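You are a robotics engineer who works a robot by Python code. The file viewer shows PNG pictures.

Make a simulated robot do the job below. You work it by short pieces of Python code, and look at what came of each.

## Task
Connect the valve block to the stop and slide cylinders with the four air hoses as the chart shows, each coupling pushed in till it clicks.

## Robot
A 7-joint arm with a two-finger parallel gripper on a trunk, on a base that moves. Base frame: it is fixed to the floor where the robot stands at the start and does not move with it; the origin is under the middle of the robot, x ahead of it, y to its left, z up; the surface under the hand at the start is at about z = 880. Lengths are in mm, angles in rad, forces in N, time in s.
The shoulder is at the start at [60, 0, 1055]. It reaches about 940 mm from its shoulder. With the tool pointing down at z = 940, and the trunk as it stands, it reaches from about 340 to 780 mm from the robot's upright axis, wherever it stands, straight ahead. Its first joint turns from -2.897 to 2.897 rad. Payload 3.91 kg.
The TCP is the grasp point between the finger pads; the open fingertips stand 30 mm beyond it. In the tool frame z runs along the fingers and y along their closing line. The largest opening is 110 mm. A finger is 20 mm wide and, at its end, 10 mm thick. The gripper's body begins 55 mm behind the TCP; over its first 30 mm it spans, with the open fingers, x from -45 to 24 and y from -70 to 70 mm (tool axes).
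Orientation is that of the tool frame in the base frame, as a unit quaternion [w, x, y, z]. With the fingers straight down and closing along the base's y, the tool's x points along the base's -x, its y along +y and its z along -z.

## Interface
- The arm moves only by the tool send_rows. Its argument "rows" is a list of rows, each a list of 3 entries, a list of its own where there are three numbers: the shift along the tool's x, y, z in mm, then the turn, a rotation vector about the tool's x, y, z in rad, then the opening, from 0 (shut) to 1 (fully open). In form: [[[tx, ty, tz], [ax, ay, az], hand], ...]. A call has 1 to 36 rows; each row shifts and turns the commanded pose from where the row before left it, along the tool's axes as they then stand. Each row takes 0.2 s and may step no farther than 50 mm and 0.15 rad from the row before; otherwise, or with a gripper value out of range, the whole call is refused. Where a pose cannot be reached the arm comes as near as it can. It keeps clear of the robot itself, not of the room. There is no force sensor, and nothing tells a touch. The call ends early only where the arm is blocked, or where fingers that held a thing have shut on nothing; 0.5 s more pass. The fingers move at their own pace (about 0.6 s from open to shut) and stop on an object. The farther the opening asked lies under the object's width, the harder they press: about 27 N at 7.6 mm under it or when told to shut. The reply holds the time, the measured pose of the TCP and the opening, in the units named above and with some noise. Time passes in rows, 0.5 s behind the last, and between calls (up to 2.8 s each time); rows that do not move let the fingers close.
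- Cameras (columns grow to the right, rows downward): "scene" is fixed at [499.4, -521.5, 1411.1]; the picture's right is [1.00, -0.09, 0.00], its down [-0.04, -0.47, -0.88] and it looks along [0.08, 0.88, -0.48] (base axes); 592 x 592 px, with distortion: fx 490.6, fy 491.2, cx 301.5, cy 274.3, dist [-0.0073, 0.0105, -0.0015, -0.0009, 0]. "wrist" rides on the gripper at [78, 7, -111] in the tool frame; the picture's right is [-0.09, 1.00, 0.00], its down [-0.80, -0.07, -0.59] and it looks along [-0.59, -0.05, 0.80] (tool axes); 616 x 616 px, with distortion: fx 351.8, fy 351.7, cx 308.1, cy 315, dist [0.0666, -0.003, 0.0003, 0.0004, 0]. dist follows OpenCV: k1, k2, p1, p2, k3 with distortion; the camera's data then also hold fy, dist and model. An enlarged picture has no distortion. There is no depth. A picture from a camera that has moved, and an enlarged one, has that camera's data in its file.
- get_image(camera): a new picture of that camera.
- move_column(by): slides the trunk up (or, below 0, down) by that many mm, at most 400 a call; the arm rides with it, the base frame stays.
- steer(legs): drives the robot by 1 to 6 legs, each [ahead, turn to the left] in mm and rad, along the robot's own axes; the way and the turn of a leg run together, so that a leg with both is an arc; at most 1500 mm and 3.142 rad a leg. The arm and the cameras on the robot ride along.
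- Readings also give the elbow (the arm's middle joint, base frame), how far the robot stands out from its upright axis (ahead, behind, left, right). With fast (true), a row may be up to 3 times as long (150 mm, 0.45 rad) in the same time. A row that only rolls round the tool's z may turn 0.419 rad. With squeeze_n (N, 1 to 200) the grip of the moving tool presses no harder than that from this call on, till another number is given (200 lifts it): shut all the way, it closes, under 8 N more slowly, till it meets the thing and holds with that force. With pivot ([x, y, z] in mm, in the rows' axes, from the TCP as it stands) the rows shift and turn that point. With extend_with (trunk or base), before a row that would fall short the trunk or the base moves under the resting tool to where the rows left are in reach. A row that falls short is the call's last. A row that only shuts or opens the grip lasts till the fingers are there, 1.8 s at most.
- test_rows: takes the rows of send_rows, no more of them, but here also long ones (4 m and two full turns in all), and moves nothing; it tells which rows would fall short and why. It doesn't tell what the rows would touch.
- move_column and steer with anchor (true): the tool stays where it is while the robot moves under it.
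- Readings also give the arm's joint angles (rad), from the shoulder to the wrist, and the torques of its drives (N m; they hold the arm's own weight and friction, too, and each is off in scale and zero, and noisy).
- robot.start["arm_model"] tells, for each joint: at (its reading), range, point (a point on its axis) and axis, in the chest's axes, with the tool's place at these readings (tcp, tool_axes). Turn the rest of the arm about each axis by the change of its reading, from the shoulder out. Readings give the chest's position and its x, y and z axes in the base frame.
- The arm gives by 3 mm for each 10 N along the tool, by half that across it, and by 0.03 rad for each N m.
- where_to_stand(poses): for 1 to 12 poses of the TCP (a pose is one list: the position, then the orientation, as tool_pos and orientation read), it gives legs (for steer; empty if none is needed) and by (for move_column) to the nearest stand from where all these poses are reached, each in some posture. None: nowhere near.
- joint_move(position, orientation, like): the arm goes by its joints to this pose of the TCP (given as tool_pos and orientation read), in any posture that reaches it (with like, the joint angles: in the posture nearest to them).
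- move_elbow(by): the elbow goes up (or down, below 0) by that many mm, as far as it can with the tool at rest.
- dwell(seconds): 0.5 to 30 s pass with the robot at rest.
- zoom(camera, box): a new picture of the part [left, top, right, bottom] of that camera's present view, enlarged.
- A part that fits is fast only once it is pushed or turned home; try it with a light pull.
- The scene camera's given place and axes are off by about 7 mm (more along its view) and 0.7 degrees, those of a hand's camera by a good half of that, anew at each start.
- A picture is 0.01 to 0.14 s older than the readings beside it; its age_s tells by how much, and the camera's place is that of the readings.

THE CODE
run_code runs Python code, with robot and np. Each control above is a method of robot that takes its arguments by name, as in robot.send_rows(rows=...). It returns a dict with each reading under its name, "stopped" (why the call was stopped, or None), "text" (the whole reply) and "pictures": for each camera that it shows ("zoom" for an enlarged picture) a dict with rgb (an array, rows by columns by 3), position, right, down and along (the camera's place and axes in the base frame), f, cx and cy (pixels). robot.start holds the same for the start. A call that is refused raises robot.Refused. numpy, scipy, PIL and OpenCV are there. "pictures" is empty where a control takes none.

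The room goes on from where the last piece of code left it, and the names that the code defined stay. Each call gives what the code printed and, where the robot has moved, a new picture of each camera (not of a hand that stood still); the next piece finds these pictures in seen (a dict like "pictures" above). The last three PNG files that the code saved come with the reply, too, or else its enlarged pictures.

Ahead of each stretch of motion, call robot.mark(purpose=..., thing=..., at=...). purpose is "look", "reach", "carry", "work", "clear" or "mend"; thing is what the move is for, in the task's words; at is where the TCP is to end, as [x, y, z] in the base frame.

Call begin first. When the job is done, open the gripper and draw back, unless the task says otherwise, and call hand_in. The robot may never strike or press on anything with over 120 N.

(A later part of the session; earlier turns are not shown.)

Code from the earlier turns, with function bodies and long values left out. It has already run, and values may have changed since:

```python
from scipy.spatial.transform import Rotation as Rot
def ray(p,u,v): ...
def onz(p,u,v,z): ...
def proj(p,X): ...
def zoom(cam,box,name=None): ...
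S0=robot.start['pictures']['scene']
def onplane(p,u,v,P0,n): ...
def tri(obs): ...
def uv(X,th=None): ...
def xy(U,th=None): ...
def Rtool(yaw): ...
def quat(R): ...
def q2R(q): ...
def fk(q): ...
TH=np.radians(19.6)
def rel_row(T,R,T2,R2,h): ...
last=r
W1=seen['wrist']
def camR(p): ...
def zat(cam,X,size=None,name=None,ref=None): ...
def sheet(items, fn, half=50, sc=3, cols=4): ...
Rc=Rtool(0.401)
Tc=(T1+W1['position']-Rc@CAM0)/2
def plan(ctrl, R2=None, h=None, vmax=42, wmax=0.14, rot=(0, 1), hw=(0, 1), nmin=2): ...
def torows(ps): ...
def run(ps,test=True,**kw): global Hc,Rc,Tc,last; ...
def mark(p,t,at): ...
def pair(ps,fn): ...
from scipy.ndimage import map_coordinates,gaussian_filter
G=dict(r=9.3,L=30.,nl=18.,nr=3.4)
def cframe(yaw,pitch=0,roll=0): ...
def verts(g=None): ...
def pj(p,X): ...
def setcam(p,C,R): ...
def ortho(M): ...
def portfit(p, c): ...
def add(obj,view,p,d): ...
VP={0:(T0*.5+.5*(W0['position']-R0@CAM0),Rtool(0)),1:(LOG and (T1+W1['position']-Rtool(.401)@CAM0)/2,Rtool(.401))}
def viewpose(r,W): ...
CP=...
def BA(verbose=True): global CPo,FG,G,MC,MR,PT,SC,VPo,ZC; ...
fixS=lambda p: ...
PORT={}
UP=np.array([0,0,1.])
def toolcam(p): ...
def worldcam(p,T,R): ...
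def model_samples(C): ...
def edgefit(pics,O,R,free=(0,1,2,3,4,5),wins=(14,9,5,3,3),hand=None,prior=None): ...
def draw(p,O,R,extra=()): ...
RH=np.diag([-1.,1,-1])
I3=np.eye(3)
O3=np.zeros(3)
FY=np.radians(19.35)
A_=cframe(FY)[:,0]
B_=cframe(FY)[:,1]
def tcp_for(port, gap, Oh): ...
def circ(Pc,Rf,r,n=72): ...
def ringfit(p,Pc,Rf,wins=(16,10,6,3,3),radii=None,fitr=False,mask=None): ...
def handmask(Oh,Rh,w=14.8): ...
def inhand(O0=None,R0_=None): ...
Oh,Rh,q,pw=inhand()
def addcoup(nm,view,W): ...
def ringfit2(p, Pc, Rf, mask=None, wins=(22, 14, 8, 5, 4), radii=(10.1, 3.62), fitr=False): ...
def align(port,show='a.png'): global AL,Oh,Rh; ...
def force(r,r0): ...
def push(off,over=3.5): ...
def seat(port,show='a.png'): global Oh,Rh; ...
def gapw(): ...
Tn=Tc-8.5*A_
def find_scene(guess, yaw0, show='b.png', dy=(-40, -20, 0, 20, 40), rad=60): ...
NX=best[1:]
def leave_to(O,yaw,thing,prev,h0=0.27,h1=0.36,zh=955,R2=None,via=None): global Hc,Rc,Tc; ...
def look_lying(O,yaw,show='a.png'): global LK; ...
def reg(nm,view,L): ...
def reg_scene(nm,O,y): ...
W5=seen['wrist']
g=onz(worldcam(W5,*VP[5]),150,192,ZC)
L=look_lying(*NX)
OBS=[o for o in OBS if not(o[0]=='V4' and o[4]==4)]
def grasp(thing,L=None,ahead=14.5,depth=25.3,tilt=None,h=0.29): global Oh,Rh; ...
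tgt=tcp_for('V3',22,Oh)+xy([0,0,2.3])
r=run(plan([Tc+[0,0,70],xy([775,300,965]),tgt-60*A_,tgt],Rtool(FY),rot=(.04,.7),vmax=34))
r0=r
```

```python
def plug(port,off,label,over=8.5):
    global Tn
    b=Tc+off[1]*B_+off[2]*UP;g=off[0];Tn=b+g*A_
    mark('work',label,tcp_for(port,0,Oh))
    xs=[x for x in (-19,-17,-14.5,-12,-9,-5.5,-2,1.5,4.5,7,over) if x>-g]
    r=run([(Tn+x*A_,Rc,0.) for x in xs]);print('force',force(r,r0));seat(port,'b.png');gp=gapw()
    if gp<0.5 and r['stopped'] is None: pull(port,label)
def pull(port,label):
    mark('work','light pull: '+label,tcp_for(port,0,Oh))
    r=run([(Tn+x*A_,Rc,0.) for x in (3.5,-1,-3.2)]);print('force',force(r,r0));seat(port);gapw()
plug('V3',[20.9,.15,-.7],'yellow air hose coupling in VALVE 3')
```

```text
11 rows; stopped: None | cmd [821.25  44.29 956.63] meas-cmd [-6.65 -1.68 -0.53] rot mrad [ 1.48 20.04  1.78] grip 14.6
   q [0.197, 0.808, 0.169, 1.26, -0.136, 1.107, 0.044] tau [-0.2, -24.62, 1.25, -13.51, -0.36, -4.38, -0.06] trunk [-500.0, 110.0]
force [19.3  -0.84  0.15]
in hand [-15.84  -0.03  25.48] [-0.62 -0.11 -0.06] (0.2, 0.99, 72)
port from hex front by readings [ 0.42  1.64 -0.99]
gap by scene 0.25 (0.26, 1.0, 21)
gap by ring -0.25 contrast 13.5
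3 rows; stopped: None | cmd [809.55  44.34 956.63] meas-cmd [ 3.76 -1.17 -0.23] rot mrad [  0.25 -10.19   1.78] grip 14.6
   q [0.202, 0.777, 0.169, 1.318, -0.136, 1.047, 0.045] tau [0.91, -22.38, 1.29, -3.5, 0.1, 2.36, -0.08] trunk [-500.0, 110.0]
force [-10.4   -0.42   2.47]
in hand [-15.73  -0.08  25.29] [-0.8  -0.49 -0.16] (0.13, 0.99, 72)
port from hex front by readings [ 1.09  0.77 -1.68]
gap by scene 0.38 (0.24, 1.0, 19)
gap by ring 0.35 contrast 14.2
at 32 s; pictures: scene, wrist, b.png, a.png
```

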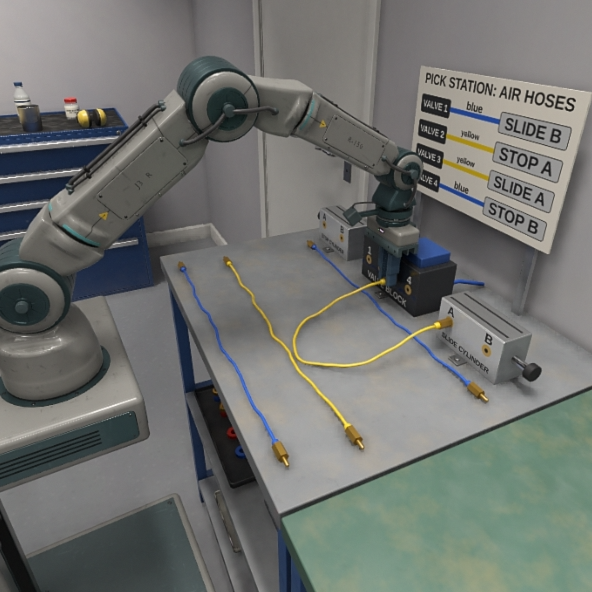

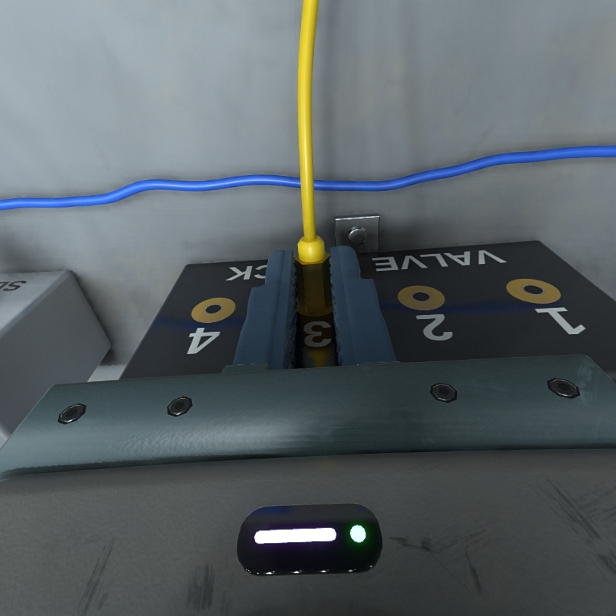

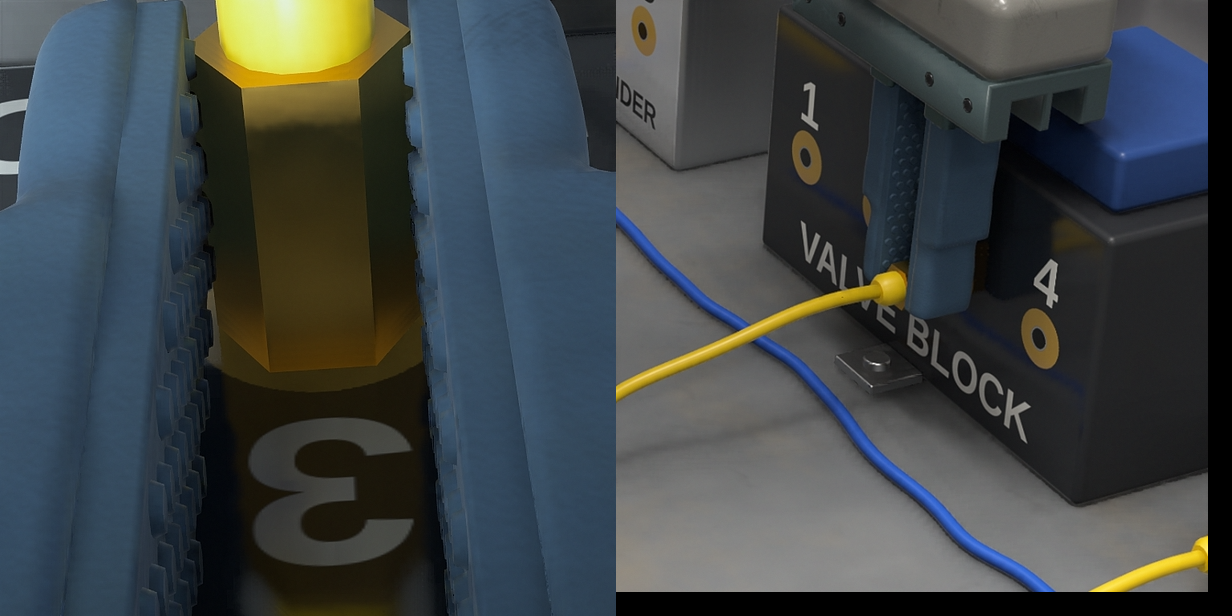

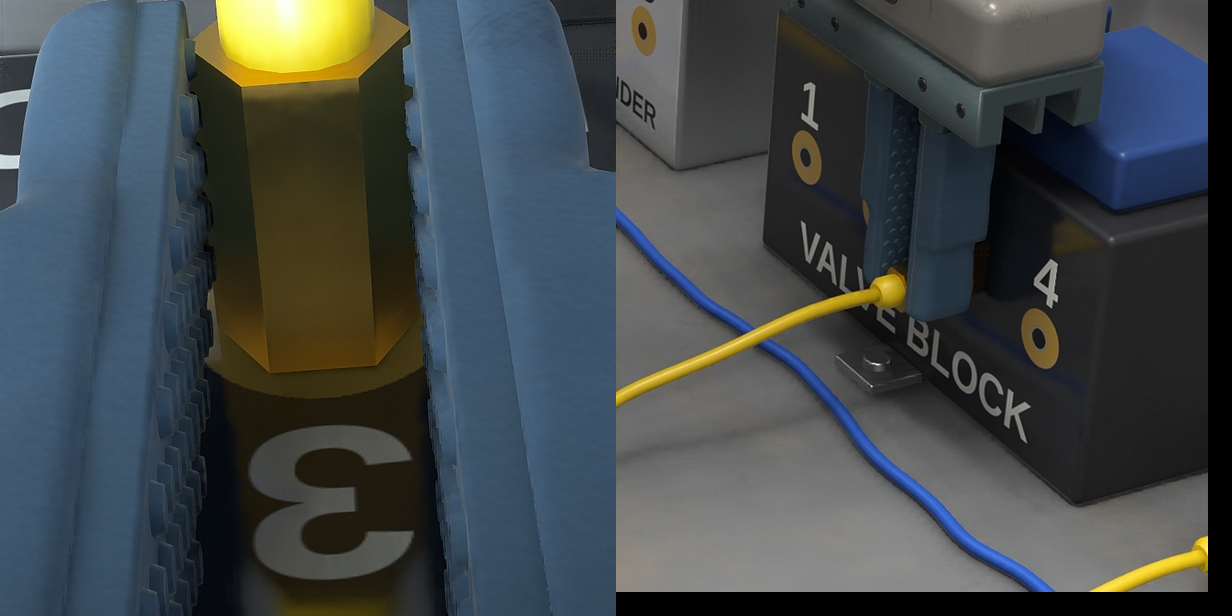

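```python
def scene_lying(nm_or_O,y=None):
    O,y=(np.r_[CPo[nm_or_O][:2],ZC],CPo[nm_or_O][2]) if isinstance(nm_or_O,str) else (nm_or_O,y)
    p=fixS(zat('scene',O));O2,R,q=edgefit([p],O,cframe(y),free=(0,1,5),wins=(7,5,3,2,2));y2=np.arctan2(R[1,0],R[0,0]);print('scene',uv(O2),np.degrees(y2-TH).round(1),q);return O2,y2,draw(p,O2,R)
O,y,_=scene_lying('b2f');assert np.linalg.norm(O[:2]-CPo['b2f'][:2])<3
TILT=Rot.from_rotvec(-np.radians(3)*B_).as_matrix();print(uv(TILT@UP))
O=np.r_[CPo['b2f'][:2],ZC];y=CPo['b2f'][2];hv=np.r_[O[:2],955]-5*A_
r=leave_to(O-5*A_,y,'blue air hose, left coupling','coupling in VALVE 3',h1=0.28,R2=TILT@Rtool(y),via=[Tc+[0,0,60]-50*A_,hv+[0,0,70]-25*A_-14*B_])
L=look_lying(O,y)
```

```text
scene [790.94 352.7  886.52] 89.9 (0.03, 0.91, 99)
[-0.05  0.    1.  ]
3 rows; stopped: None | cmd [801.55  44.38 984.63] meas-cmd [ 0.49 -0.37 -1.33] rot mrad [-3.94  0.69  1.78] grip 29.7
   q [0.202, 0.723, 0.171, 1.332, -0.131, 1.098, 0.044] tau [-0.32, -22.16, 1.3, -7.42, -0.01, 0.13, 0.01] trunk [-500.0, 110.0]
14 rows; stopped: None | cmd [785.82 338.22 955.  ] meas-cmd [ 0.38  2.06 -1.8 ] rot mrad [2.98 3.05 2.34] grip 29.7
   q [-0.105, 0.899, 0.515, 1.187, -0.466, 1.122, -0.869] tau [-0.36, -23.95, 3.53, -6.53, 0.04, -0.04, 0.0] trunk [-500.0, 110.0]
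hex front [791.31 351.84 887.8 ] yaw,pitch,roll [89.44  0.07 -0.01] (0.22, 0.97, 122) | tool-cmd [-0.41  1.16 -1.9 ] in tool [-12.29  -2.68  65.54]
at 36 s; pictures: scene, wrist, a.png
```

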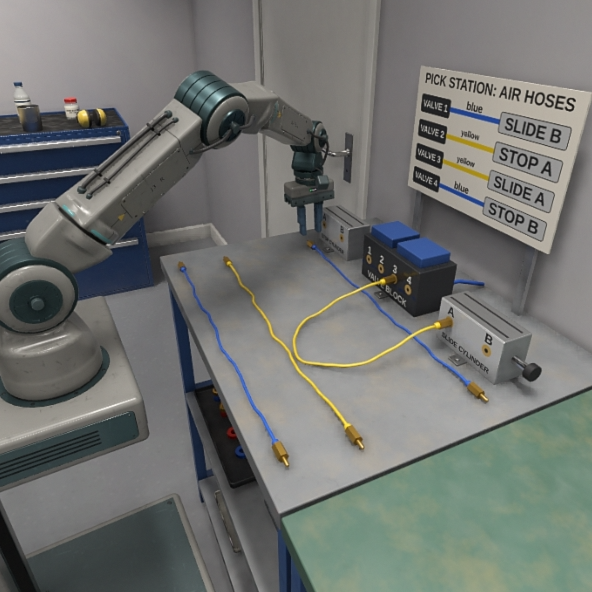

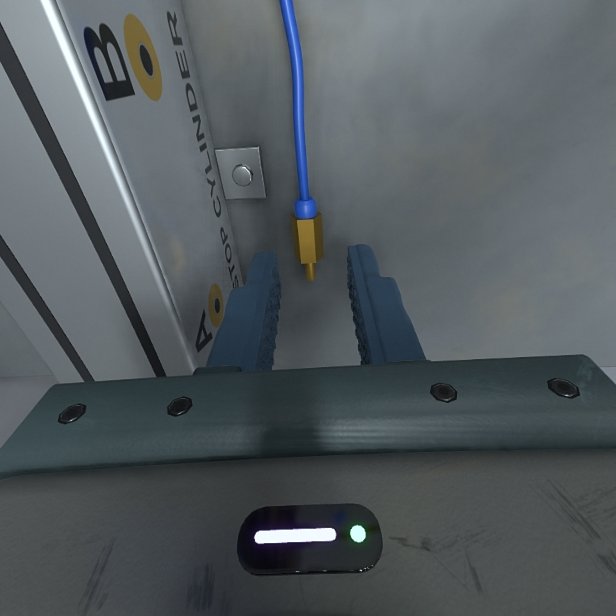

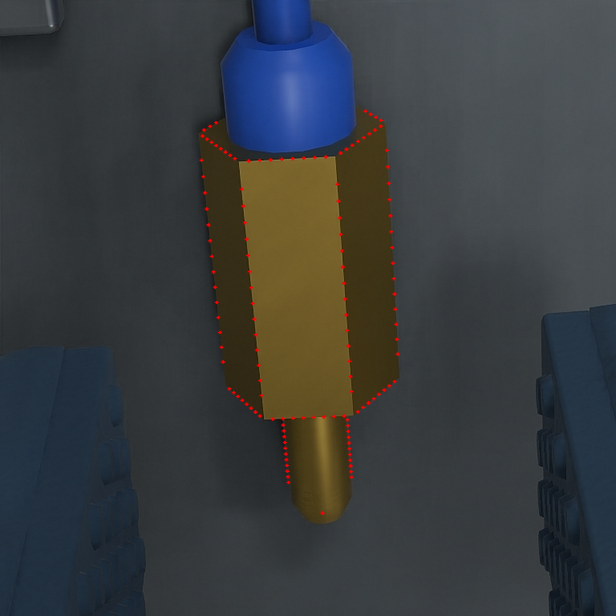

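```python
W6=seen['wrist'];VP[6]=viewpose(last,W6);reg('b2f',6,LK)
pc0=worldcam(W6,*VP[6])
for nm in ('STB','STA'):
    p=zat('wrist',PORT[nm],ref=pc0);pc=worldcam(p,*VP[6]);Pp,rr,q=ringfit2(pc,PORT[nm],cframe(FY));print(nm,uv(Pp),q)
    if nm=='STB': OBS.append((nm,p,*pj(pc,Pp),6))
BA(False);G.update(r=8.0,L=24.0,nl=14.0,nr=3.0);print(uv(PT['STB']),uv(PT['SLA']),uv(PT['SLB']),ZC,MC,uv(VPo[6][0]-VP[6][0]))
r=grasp('blue air hose, left coupling',depth=25.7,tilt=TILT,h=0.27)
```

```text
STB [831.8  262.5  930.09] (1.17, 0.51, 179)
STA [832.53 352.64 930.2 ] (2.35, 0.16, 241)
[831.39 262.8  929.99] [ 827.35 -127.49  929.76] [ 826.96 -217.49  929.62] 886.6449091178628 [  76.05    4.06 -109.7 ] [-0.24  0.29 -0.57]
5 rows; stopped: None | cmd [790.24 336.19 915.36] meas-cmd [ 1.09 -1.76 -1.16] rot mrad [-1.29 -0.9  -0.28] grip 14.7
   q [-0.112, 0.949, 0.487, 1.203, -0.487, 1.052, -0.853] tau [-0.16, -23.86, 3.57, -6.52, -0.06, 0.02, -0.04] trunk [-500.0, 110.0]
in hand [-16.37  -0.02  26.06] [ 3.32 -0.38 -0.  ] (0.22, 0.93, 94)
at 38 s; pictures: scene, wrist, a.png
```

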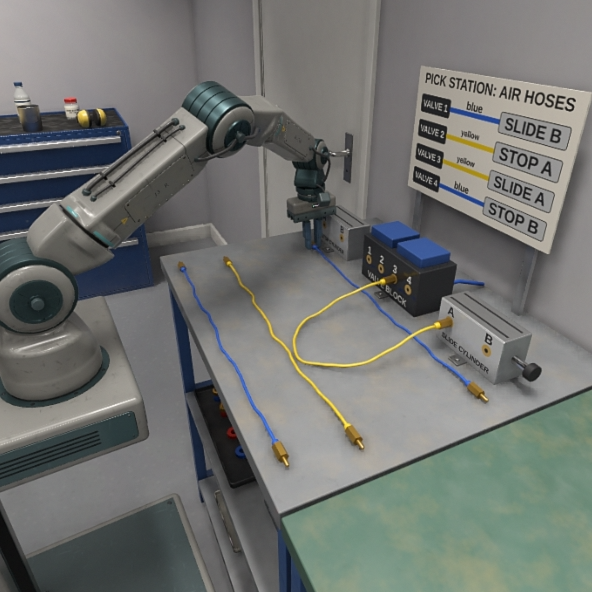

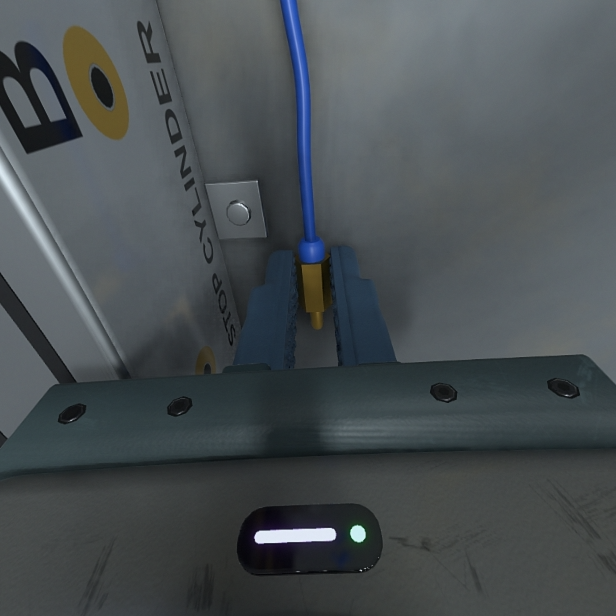

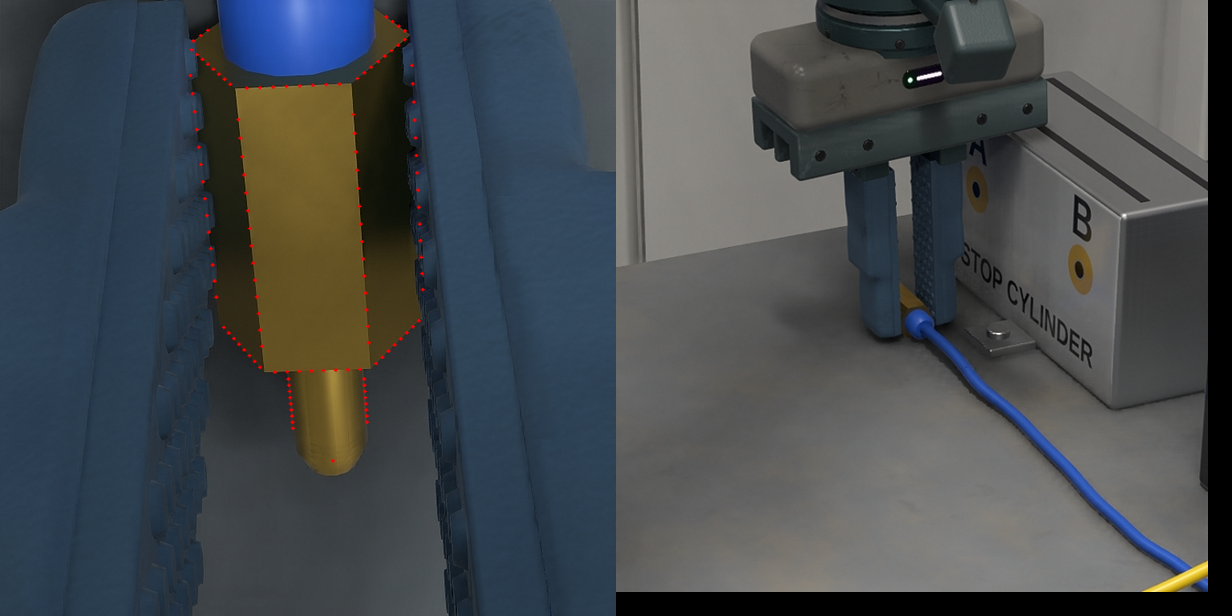

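```python
for o in OBS:
    if o[4]=='S' and o[0] in PORT: PORT[o[0]]=onz(fixS(o[1]),o[2],o[3],ZC-6.93+50.1)
tgt=tcp_for('V1',22,Oh)+xy([-.5,0,1.3])
mark('carry','blue air hose coupling to VALVE 1',tcp_for('V1',0,Oh))
r=run(plan([Tc+[0,0,65]-10*A_,xy([735,250,962]),tgt-55*A_,tgt],Rtool(FY),rot=(.07,.8),vmax=34));r0=r
align('V1')
```

```text
15 rows; stopped: None | cmd [791.47 139.79 957.18] meas-cmd [ 0.9  -0.1  -1.78] rot mrad [-0.69 -3.94 -4.14] grip 14.7
   q [0.051, 0.738, 0.175, 1.393, -0.141, 1.019, 0.218] tau [-0.38, -22.0, 1.32, -6.8, -0.03, 0.12, -0.06] trunk [-500.0, 110.0]
in hand [-16.36   0.06  26.03] [ 3.25 -0.34  0.35] (0.23, 1.0, 90)
port from hex front (ahead,left,up): readings [22.19  0.5  -0.21] | ring size [22.94  0.59 -0.8 ] (1.06, 0.54, 182)
  ray+readings [22.33  0.61 -0.08]
  ray+scene [22.35  0.61 -0.1 ] (0.12, 0.96, 27) px/mm 2.13 miss px [-1.53  1.42]
  coupling axis against the face normal, deg (roll,pitch down,yaw) [ 3.16 -0.55  0.14]
at 41 s; pictures: scene, wrist, a.png
```

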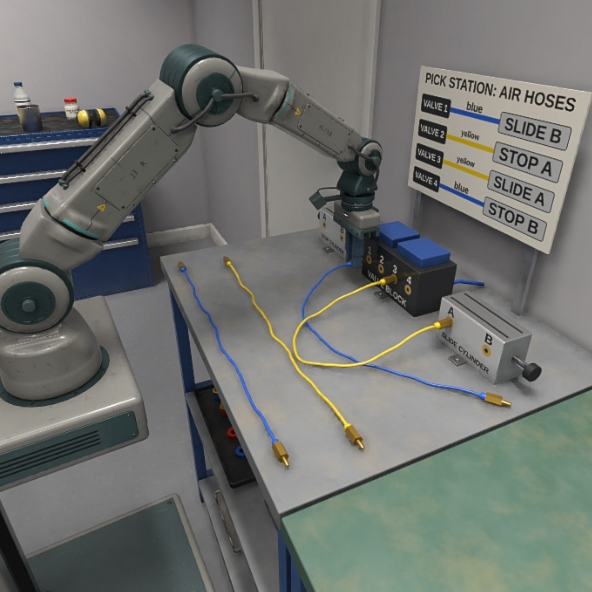

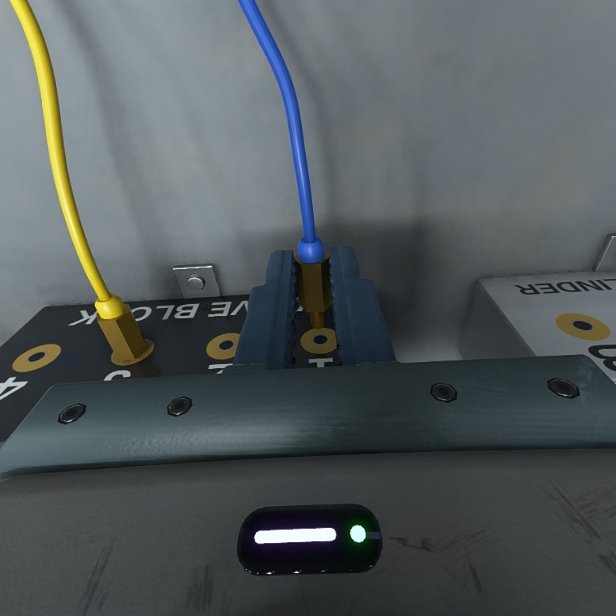

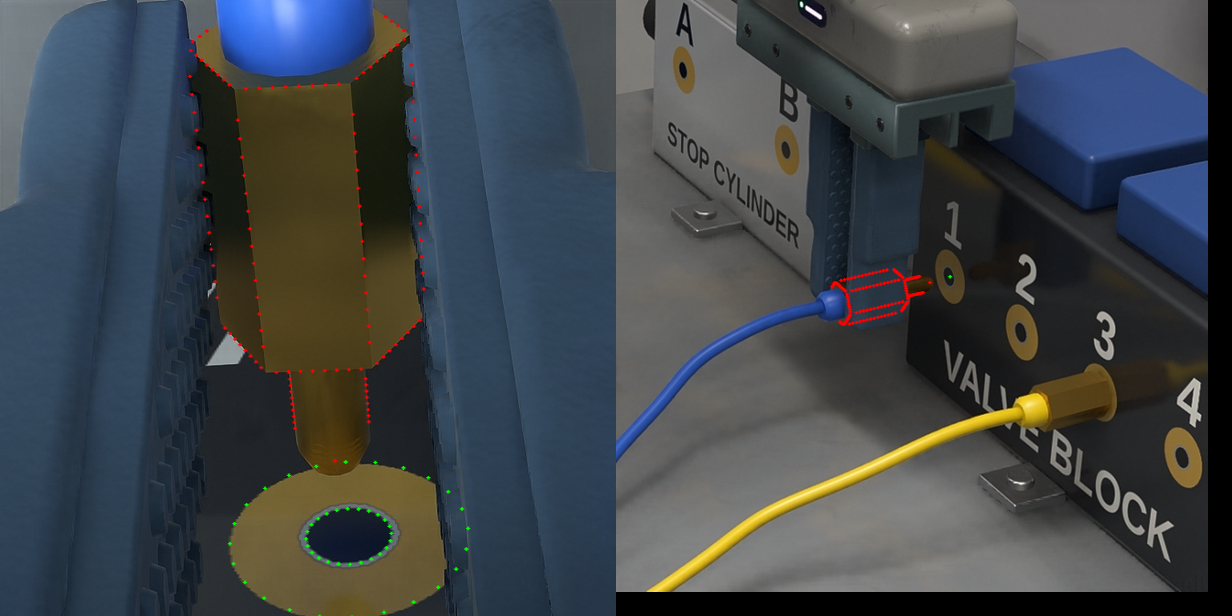

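```python
plug('V1',[22.4,.55,-.3],'blue air hose coupling in VALVE 1')
p=fixS(zoom('scene',[450,340,549,439]));pair([p],'c.png');print(uv(onz(fixS(S0),493,399,ZC)))
```

```text
11 rows; stopped: None | cmd [822.38 140.2  956.88] meas-cmd [-5.63  0.57 -0.28] rot mrad [-4.78 19.11 -2.16] grip 14.8
   q [0.042, 0.824, 0.171, 1.234, -0.141, 1.121, 0.206] tau [0.51, -23.71, 0.7, -13.31, -0.63, -4.66, -0.06] trunk [-500.0, 110.0]
force [20.02  0.84 -1.4 ]
in hand [-15.3   -0.08  25.87] [ 3.47 -1.09 -0.13] (0.23, 0.99, 72)
port from hex front by readings [-0.41 -1.18 -0.94]
gap by scene 0.25 (0.2, 0.75, 24)
gap by ring 2.4 contrast 16.1
[ 796.6  -274.46  886.64]
at 44 s; pictures: scene, wrist, b.png, c.png
```

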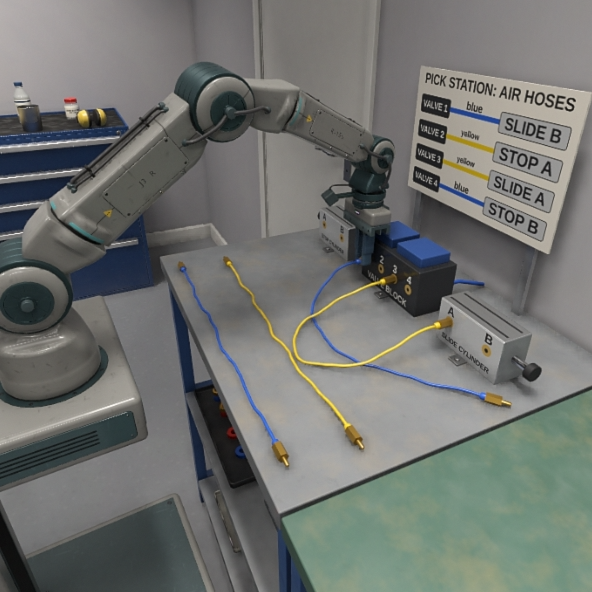

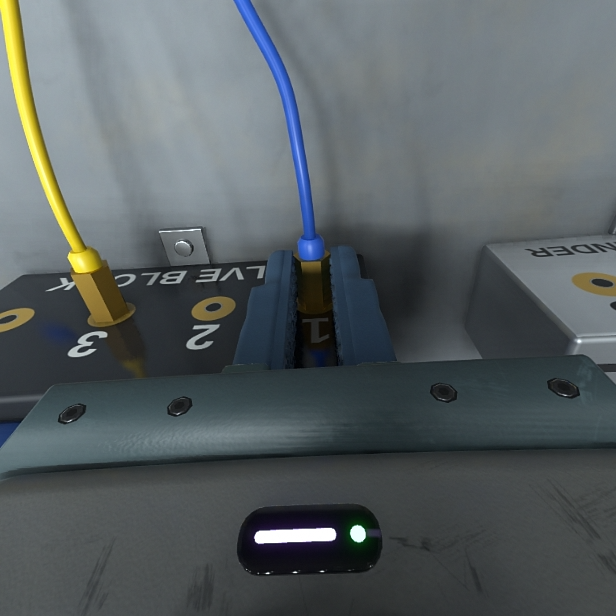

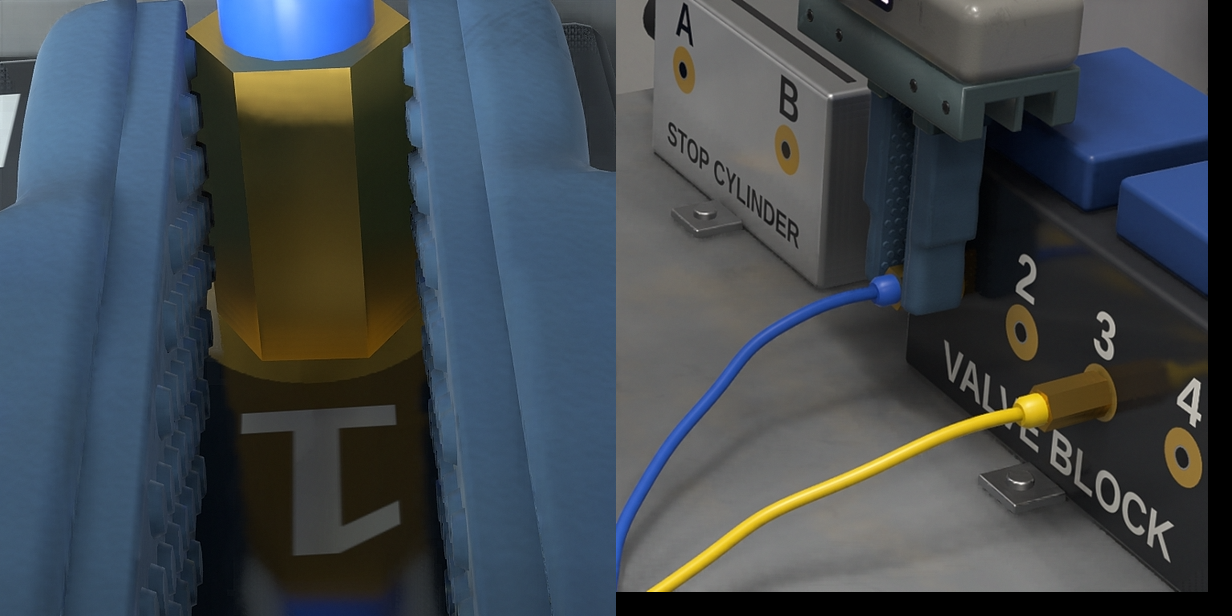

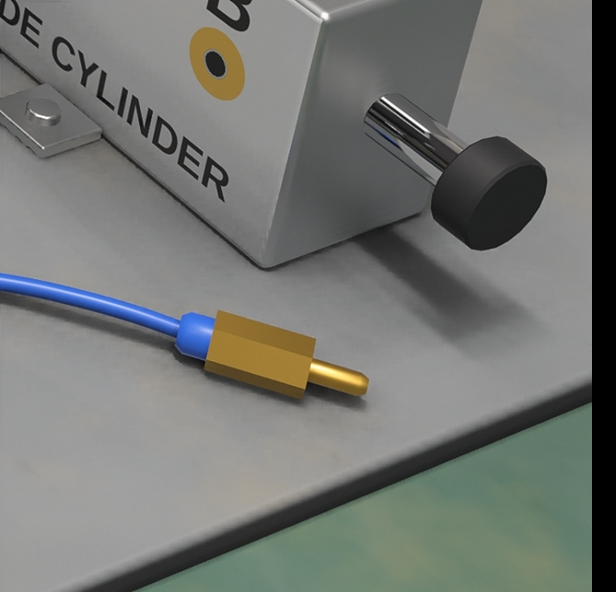

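```python
def gapw():
    pw=toolcam(zoom('wrist',[262,250,365,353]));im=gaussian_filter(pw['rgb'].astype(float),(1,1,0));ye=im[...,0]-im[...,2]
    a=np.radians(np.linspace(58,122,40));gs=np.arange(-1.0,16,.05);sc=[]
    Rn=Rh@Rot.from_euler('x',-Rot.from_matrix(RH.T@Rh).as_rotvec()[0]).as_matrix()
    for g in gs:
        f=lambda r_:(lambda Q:map_coordinates(ye,[Q[:,1],Q[:,0]],order=1))(pj(pw,Oh+np.c_[0*a+g,r_*np.cos(a),r_*np.sin(a)]@Rn.T))
        sc.append(np.percentile(f(9.85)-f(10.35),25))
    g=gs[np.argmax(sc)];print('gap by ring',round(g,2),'contrast',round(max(sc),1));return g
gapw();Tn=Tn+1.0*A_
pull('V1','blue air hose coupling in VALVE 1')
a=onz(p,310,368,ZC);b=onz(p,368,384,ZC);O,y,dr=scene_lying(a,np.arctan2(*(b-a)[1::-1]));pair([dr],'c.png');NX=(O,y)
print('knob',uv(onz(p,508,206,922)),uv(onz(p,385,115,922)))
```

```text
gap by ring -0.15 contrast 11.1
3 rows; stopped: None | cmd [811.68 140.25 956.88] meas-cmd [ 4.09  0.45 -0.98] rot mrad [-1.38 -7.88 -0.19] grip 14.7
   q [0.044, 0.794, 0.171, 1.286, -0.141, 1.065, 0.208] tau [1.22, -22.9, 0.8, -4.84, -0.07, 1.33, -0.02] trunk [-500.0, 110.0]
force [-6.76 -2.65  2.6 ]
in hand [-15.23  -0.06  25.71] [ 3.46 -1.12 -0.11] (0.05, 0.99, 72)
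port from hex front by readings [ 0.45 -0.66 -0.66]
gap by scene 0.47 (0.01, 0.83, 23)
gap by ring 0.45 contrast 13.5
scene [ 804.06 -284.53  886.64] -51.8 (0.01, 1.0, 136)
knob [ 860.1  -287.43  922.  ] [ 860.19 -246.6   922.  ]
at 45 s; pictures: scene, wrist, a.png, c.png
```

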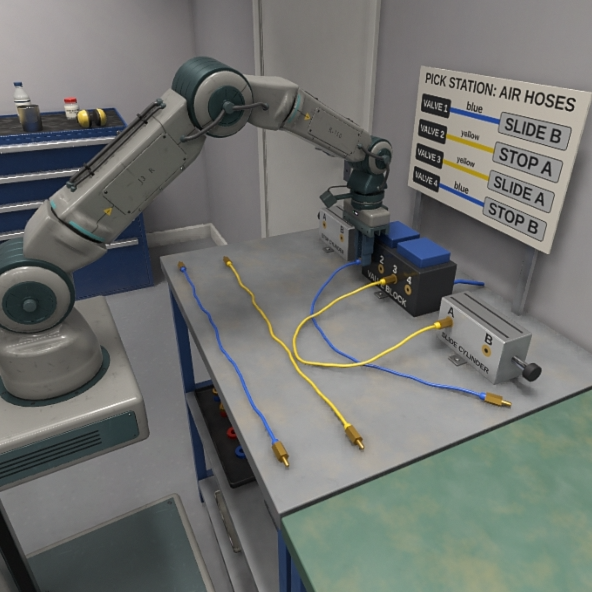

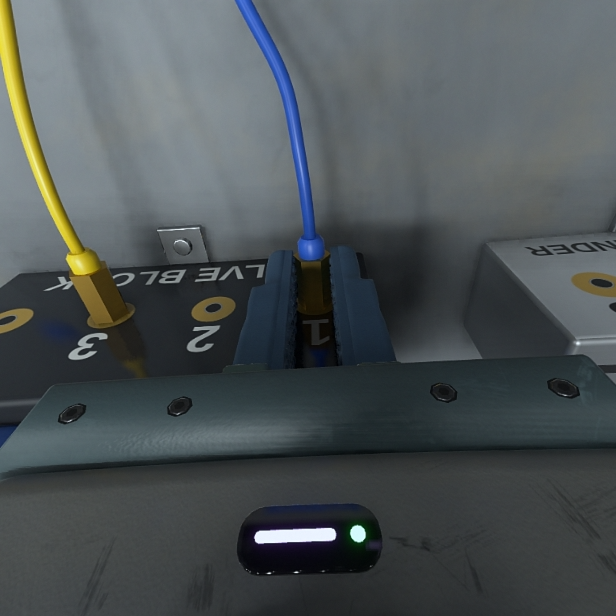

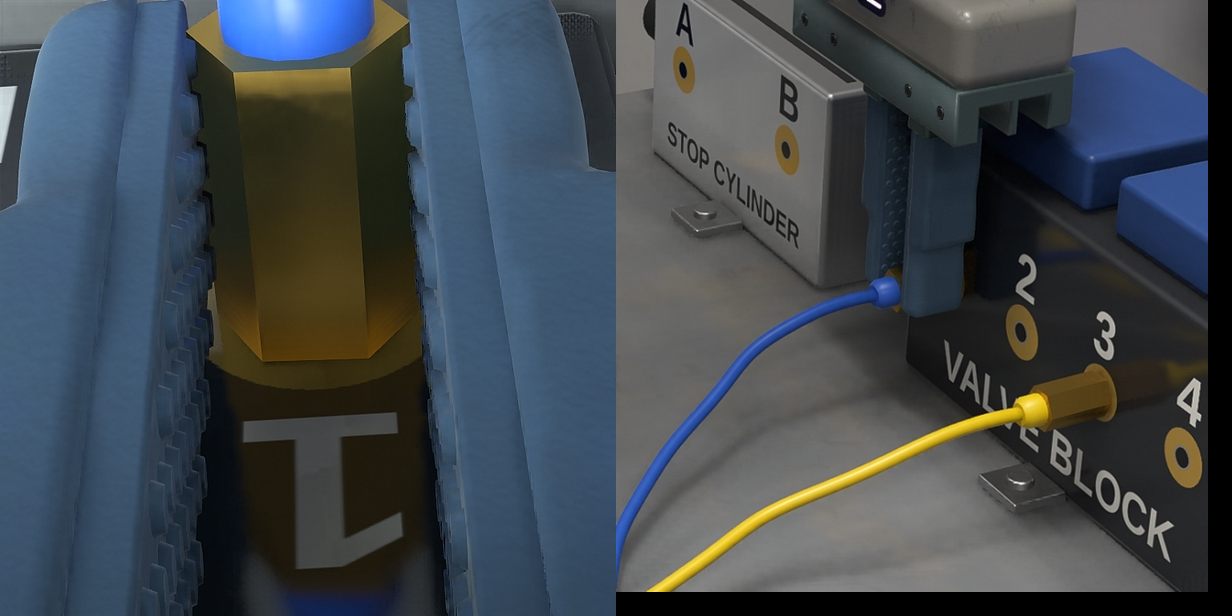

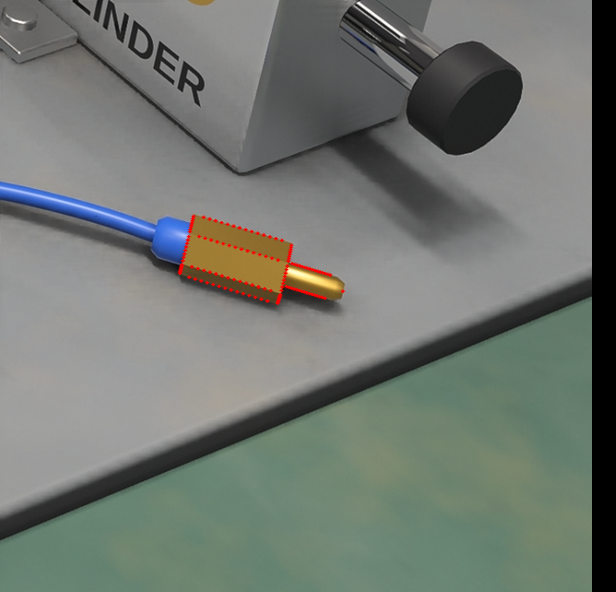

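```python
O,y=NX;F=cframe(y);TILT=Rot.from_rotvec(np.radians(3)*F[:,0]).as_matrix();print(uv(TILT@UP))
hv=np.r_[O[:2],955]+F@[-14.5,-4,0]
r=leave_to(O-4*F[:,1],y,'blue air hose, right coupling','coupling in VALVE 1',h1=0.28,R2=TILT@Rtool(y),via=[Tc+[0,0,50]-50*A_,hv+[0,0,70]-25*A_])
L=look_lying(O,y)
```

```text
[-0.04 -0.03  1.  ]
3 rows; stopped: None | cmd [803.68 140.29 984.88] meas-cmd [-0.16 -1.49 -0.38] rot mrad [ 1.63 -2.31 -2.16] grip 29.6
   q [0.051, 0.738, 0.176, 1.304, -0.131, 1.108, 0.201] tau [-0.15, -22.45, 1.55, -6.88, 0.07, 0.11, -0.05] trunk [-500.0, 110.0]
13 rows; stopped: None | cmd [ 791.95 -275.61  955.  ] meas-cmd [-0.32 -0.23  0.4 ] rot mrad [-3.15  2.95 -1.76] grip 29.6
   q [0.572, 0.998, -0.059, 0.88, 0.101, 1.246, 0.328] tau [-0.34, -25.78, -0.15, -7.0, -0.04, -0.05, 0.01] trunk [-500.0, 110.0]
hex front [ 804.88 -283.43  886.97] yaw,pitch,roll [-51.71   0.14   0.13] (0.24, 0.99, 132) | tool-cmd [-0.12  0.06  0.3 ] in tool [-14.06   2.05  68.55]
at 49 s; pictures: scene, wrist, a.png
```

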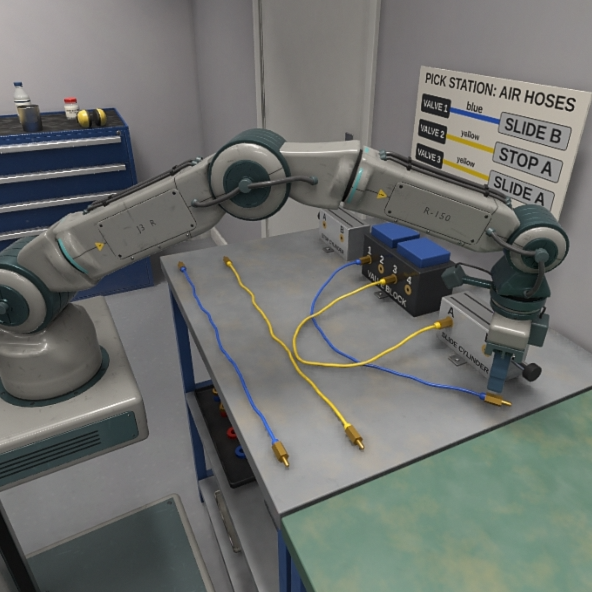

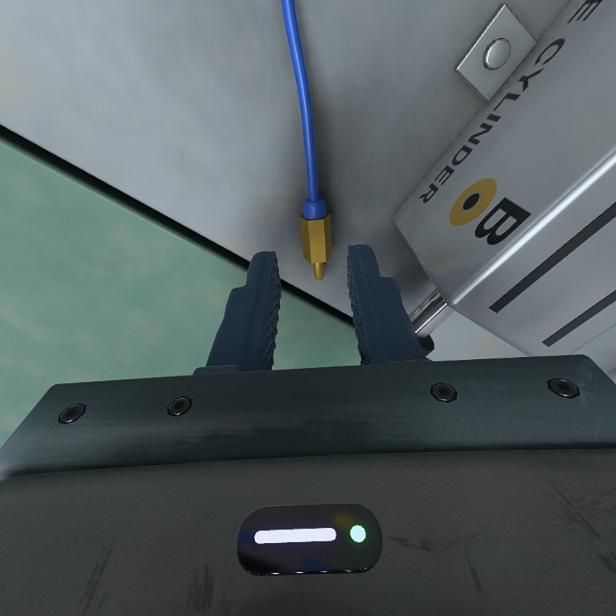

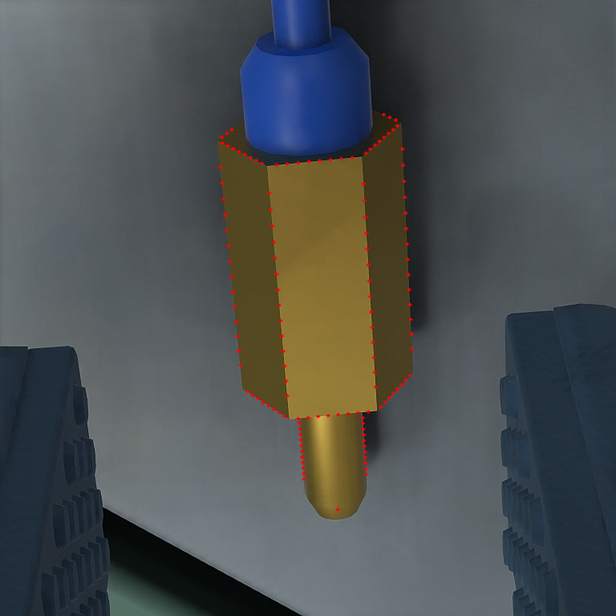

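```python
r=grasp('blue air hose, right coupling',ahead=14.0,depth=26.2,tilt=TILT,h=0.26)
```

```text
5 rows; stopped: None | cmd [ 795.25 -273.35  912.83] meas-cmd [-1.32 -1.72 -1.13] rot mrad [-0.99 -0.75  1.82] grip 14.5
   q [0.572, 1.049, -0.054, 0.906, 0.108, 1.171, 0.318] tau [-0.35, -26.59, -0.16, -7.06, 0.12, -0.08, 0.04] trunk [-500.0, 110.0]
in hand [-13.89  -0.03  23.95] [-2.79 -2.95 -0.38] (0.41, 0.88, 80)
at 51 s; pictures: scene, wrist, a.png
```

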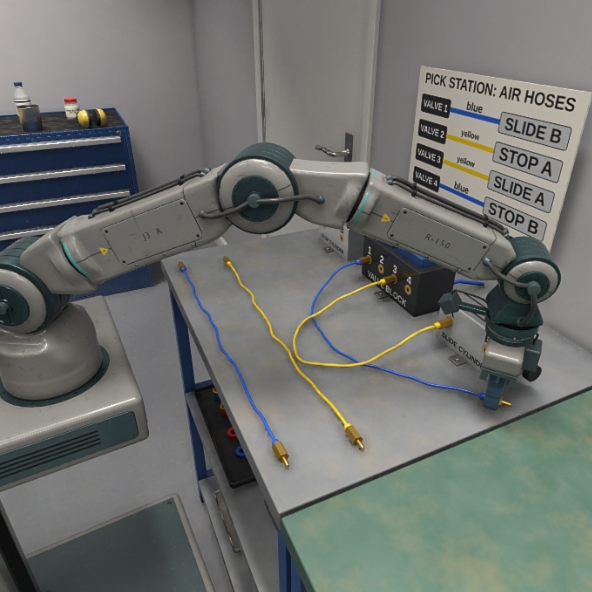

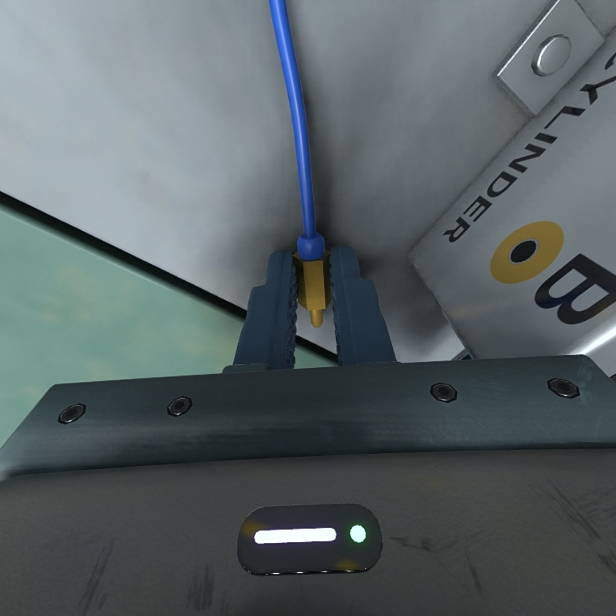

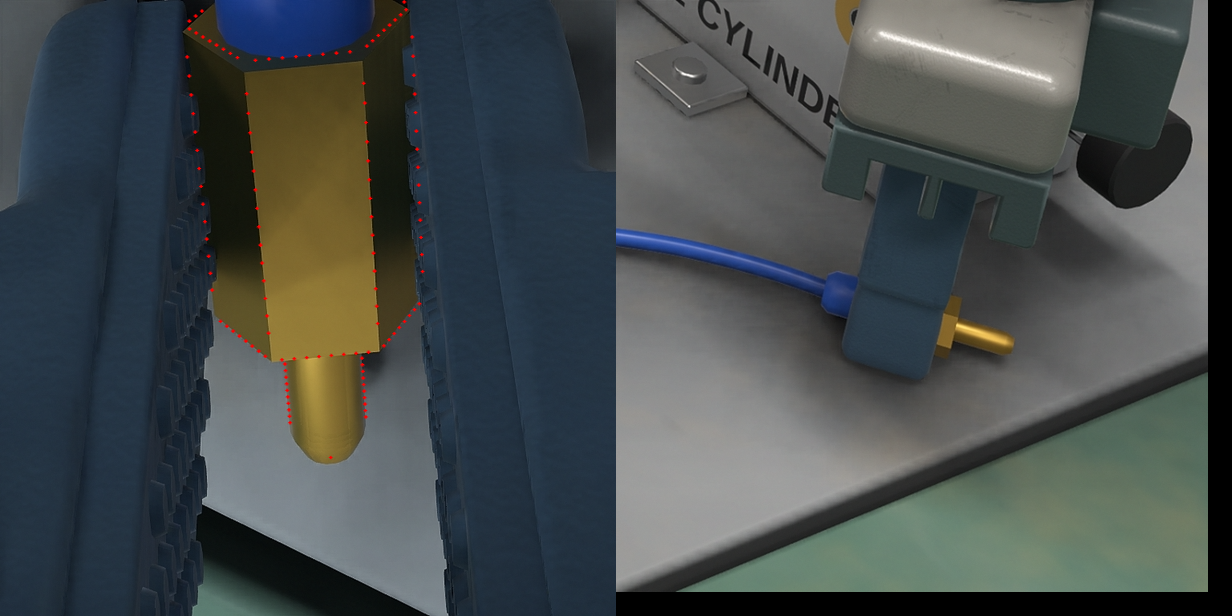

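```python
def inhand(O0=None,R0_=None):
    pw=toolcam(zoom('wrist',[262,248,365,351]));O0=Oh if O0 is None else O0;R0_=Rh if R0_ is None else R0_;best=None
    for dx in (0,-1,1,-2,2,-3.2,3.2):
        try:
            O,R,q=edgefit([pw],O0+[dx,0,0],R0_,hand=(O3,I3,16.6),wins=(10,7),free=(0,2,4),prior=[3,1,3,.2,.02,.2])
            O,R,q=edgefit([pw],O,R,hand=(O3,I3,16.6),wins=(6,4,3,3))
        except Exception: continue
        sc=q[1]*q[2]-5*q[0]
        if best is None or sc>best[0]: best=(sc,O,R,q)
    return (*best[1:],pw)
Oh,Rh,q,pw=inhand(np.array([-14.,0,24.5]),RH@Rot.from_euler('x',-3,degrees=True).as_matrix());e=np.degrees(Rot.from_matrix(RH.T@Rh).as_rotvec());print(Oh,e,q)
assert q[1]>.9 and abs(e[1])<1.5
tgt=tcp_for('SLB',22,Oh)+xy([0,0,1.2])
mark('carry','blue air hose coupling to SLIDE B',tcp_for('SLB',0,Oh))
r=run(plan([Tc+[0,0,40]-10*A_,tgt-35*A_,tgt],Rtool(FY),rot=(.12,.9),vmax=25));r0=r
align('SLB')
```

```text
[-13.98  -0.09  24.48] [-3.51  0.05 -0.21] (0.22, 0.98, 88)
9 rows; stopped: None | cmd [ 791.02 -217.34  955.49] meas-cmd [ 0.04  0.09 -1.09] rot mrad [-1.63  2.31 -2.16] grip 14.5
   q [0.569, 0.913, 0.129, 1.054, -0.115, 1.183, -0.38] tau [0.0, -25.06, 1.21, -7.46, 0.08, -0.05, -0.02] trunk [-500.0, 110.0]
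in hand [-14.06  -0.14  24.57] [-3.36 -0.02 -0.48] (0.19, 0.9, 94)
port from hex front (ahead,left,up): readings [22.82 -0.42 -0.03] | ring size [24.25  0.42 -2.  ] (0.94, 0.63, 179)
  ray+readings [22.71  0.47 -0.15]
  ray+scene [22.46  0.48  0.14] (0.21, 0.81, 37) px/mm 2.24 miss px [-1.33  1.1 ]
  coupling axis against the face normal, deg (roll,pitch down,yaw) [-3.43  0.08 -0.57]
at 53 s; pictures: scene, wrist, a.png
```

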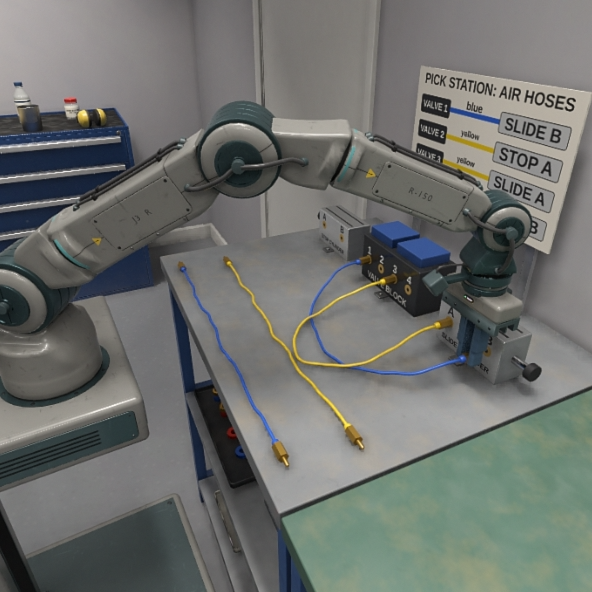

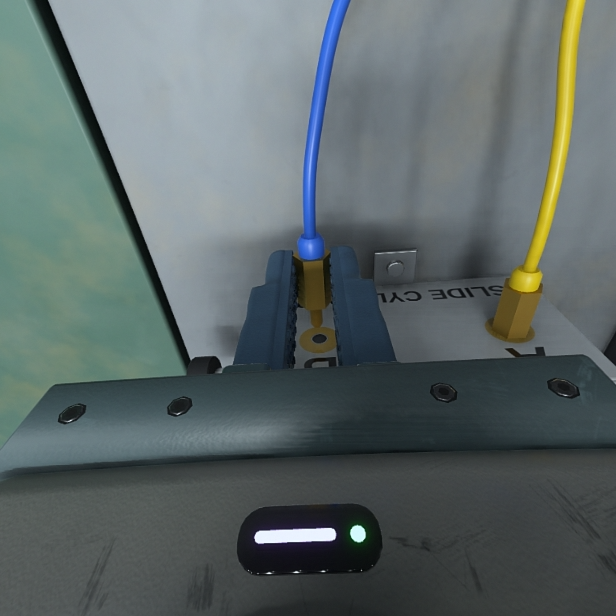

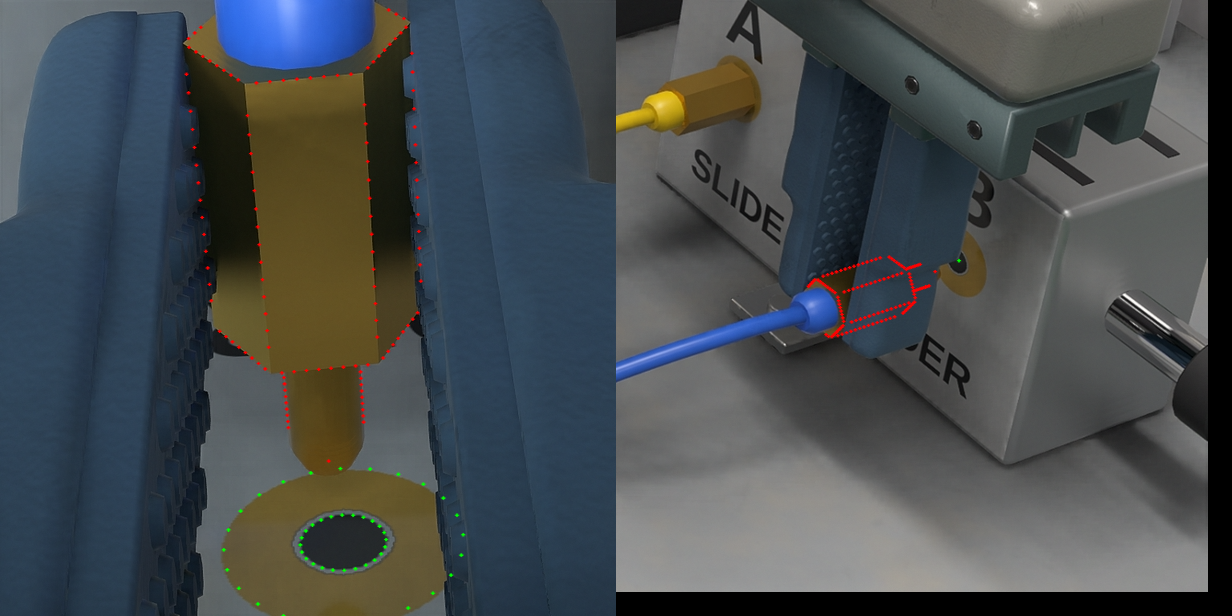

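```python
def plug(port,off,label,over=8.5):
    global Tn
    b=Tc+off[1]*B_+off[2]*UP;g=off[0];Tn=b+g*A_;x0=Oh[0]
    mark('work',label,tcp_for(port,0,Oh))
    xs=[x for x in (-19,-17,-14.5,-12,-9,-5.5,-2,1.5,4.5,7,over) if x>-g]
    r=run([(Tn+x*A_,Rc,0.) for x in xs]);print('force',force(r,r0));seat(port,'b.png');gp=gapw();Tn=Tn+np.clip(Oh[0]-x0,0,3)*A_
    if gp<0.4 and r['stopped'] is None: pull(port,label)
plug('SLB',[22.6,.55,-.1],'blue air hose coupling in SLIDE B')
g=onz(worldcam(W1,*VPo[1]),472,199,ZC);O,y,d1=scene_lying(g,TH+np.pi/2);Y1F=(O,y)
O,y,d2=scene_lying('y1n');Y1N=(O,y);pair([d1,d2],'c.png')
```

```text
11 rows; stopped: None | cmd [ 822.12 -216.92  955.39] meas-cmd [-7.49 -0.02 -0.49] rot mrad [ 4.14 23.64 -4.14] grip 14.5
   q [0.538, 1.021, 0.124, 0.845, -0.119, 1.309, -0.374] tau [-3.5, -28.03, 2.84, -13.31, 0.64, -4.8, 0.05] trunk [-500.0, 110.0]
force [20.18 -4.43  0.59]
in hand [-13.45   0.03  24.42] [-3.9  -0.67  0.09] (0.23, 1.0, 72)
port from hex front by readings [-0.22 -0.4   0.02]
gap by scene 1.71 (0.57, 0.7, 50)
gap by ring -0.1 contrast 31.3
3 rows; stopped: None | cmd [ 811.03 -216.88  955.39] meas-cmd [ 2.71  1.   -1.99] rot mrad [-6.26 -0.94 -4.14] grip 14.5
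   q [0.545, 0.983, 0.126, 0.916, -0.115, 1.246, -0.37] tau [-0.25, -25.23, 1.6, -6.1, 0.25, 0.93, -0.04] trunk [-500.0, 110.0]
force [-4.39  2.61  1.08]
in hand [-13.34  -0.03  24.23] [-4.11 -0.9   0.  ] (0.02, 1.0, 71)
port from hex front by readings [ 0.59 -0.94 -0.64]
gap by scene 1.86 (0.42, 0.67, 46)
gap by ring 0.3 contrast 30.2
scene [570.86 354.95 886.64] 90.1 (0.17, 0.78, 54)
scene [ 566.12 -257.36  886.64] -90.5 (0.01, 0.99, 106)
at 57 s; pictures: scene, wrist, b.png, a.png, c.png
```

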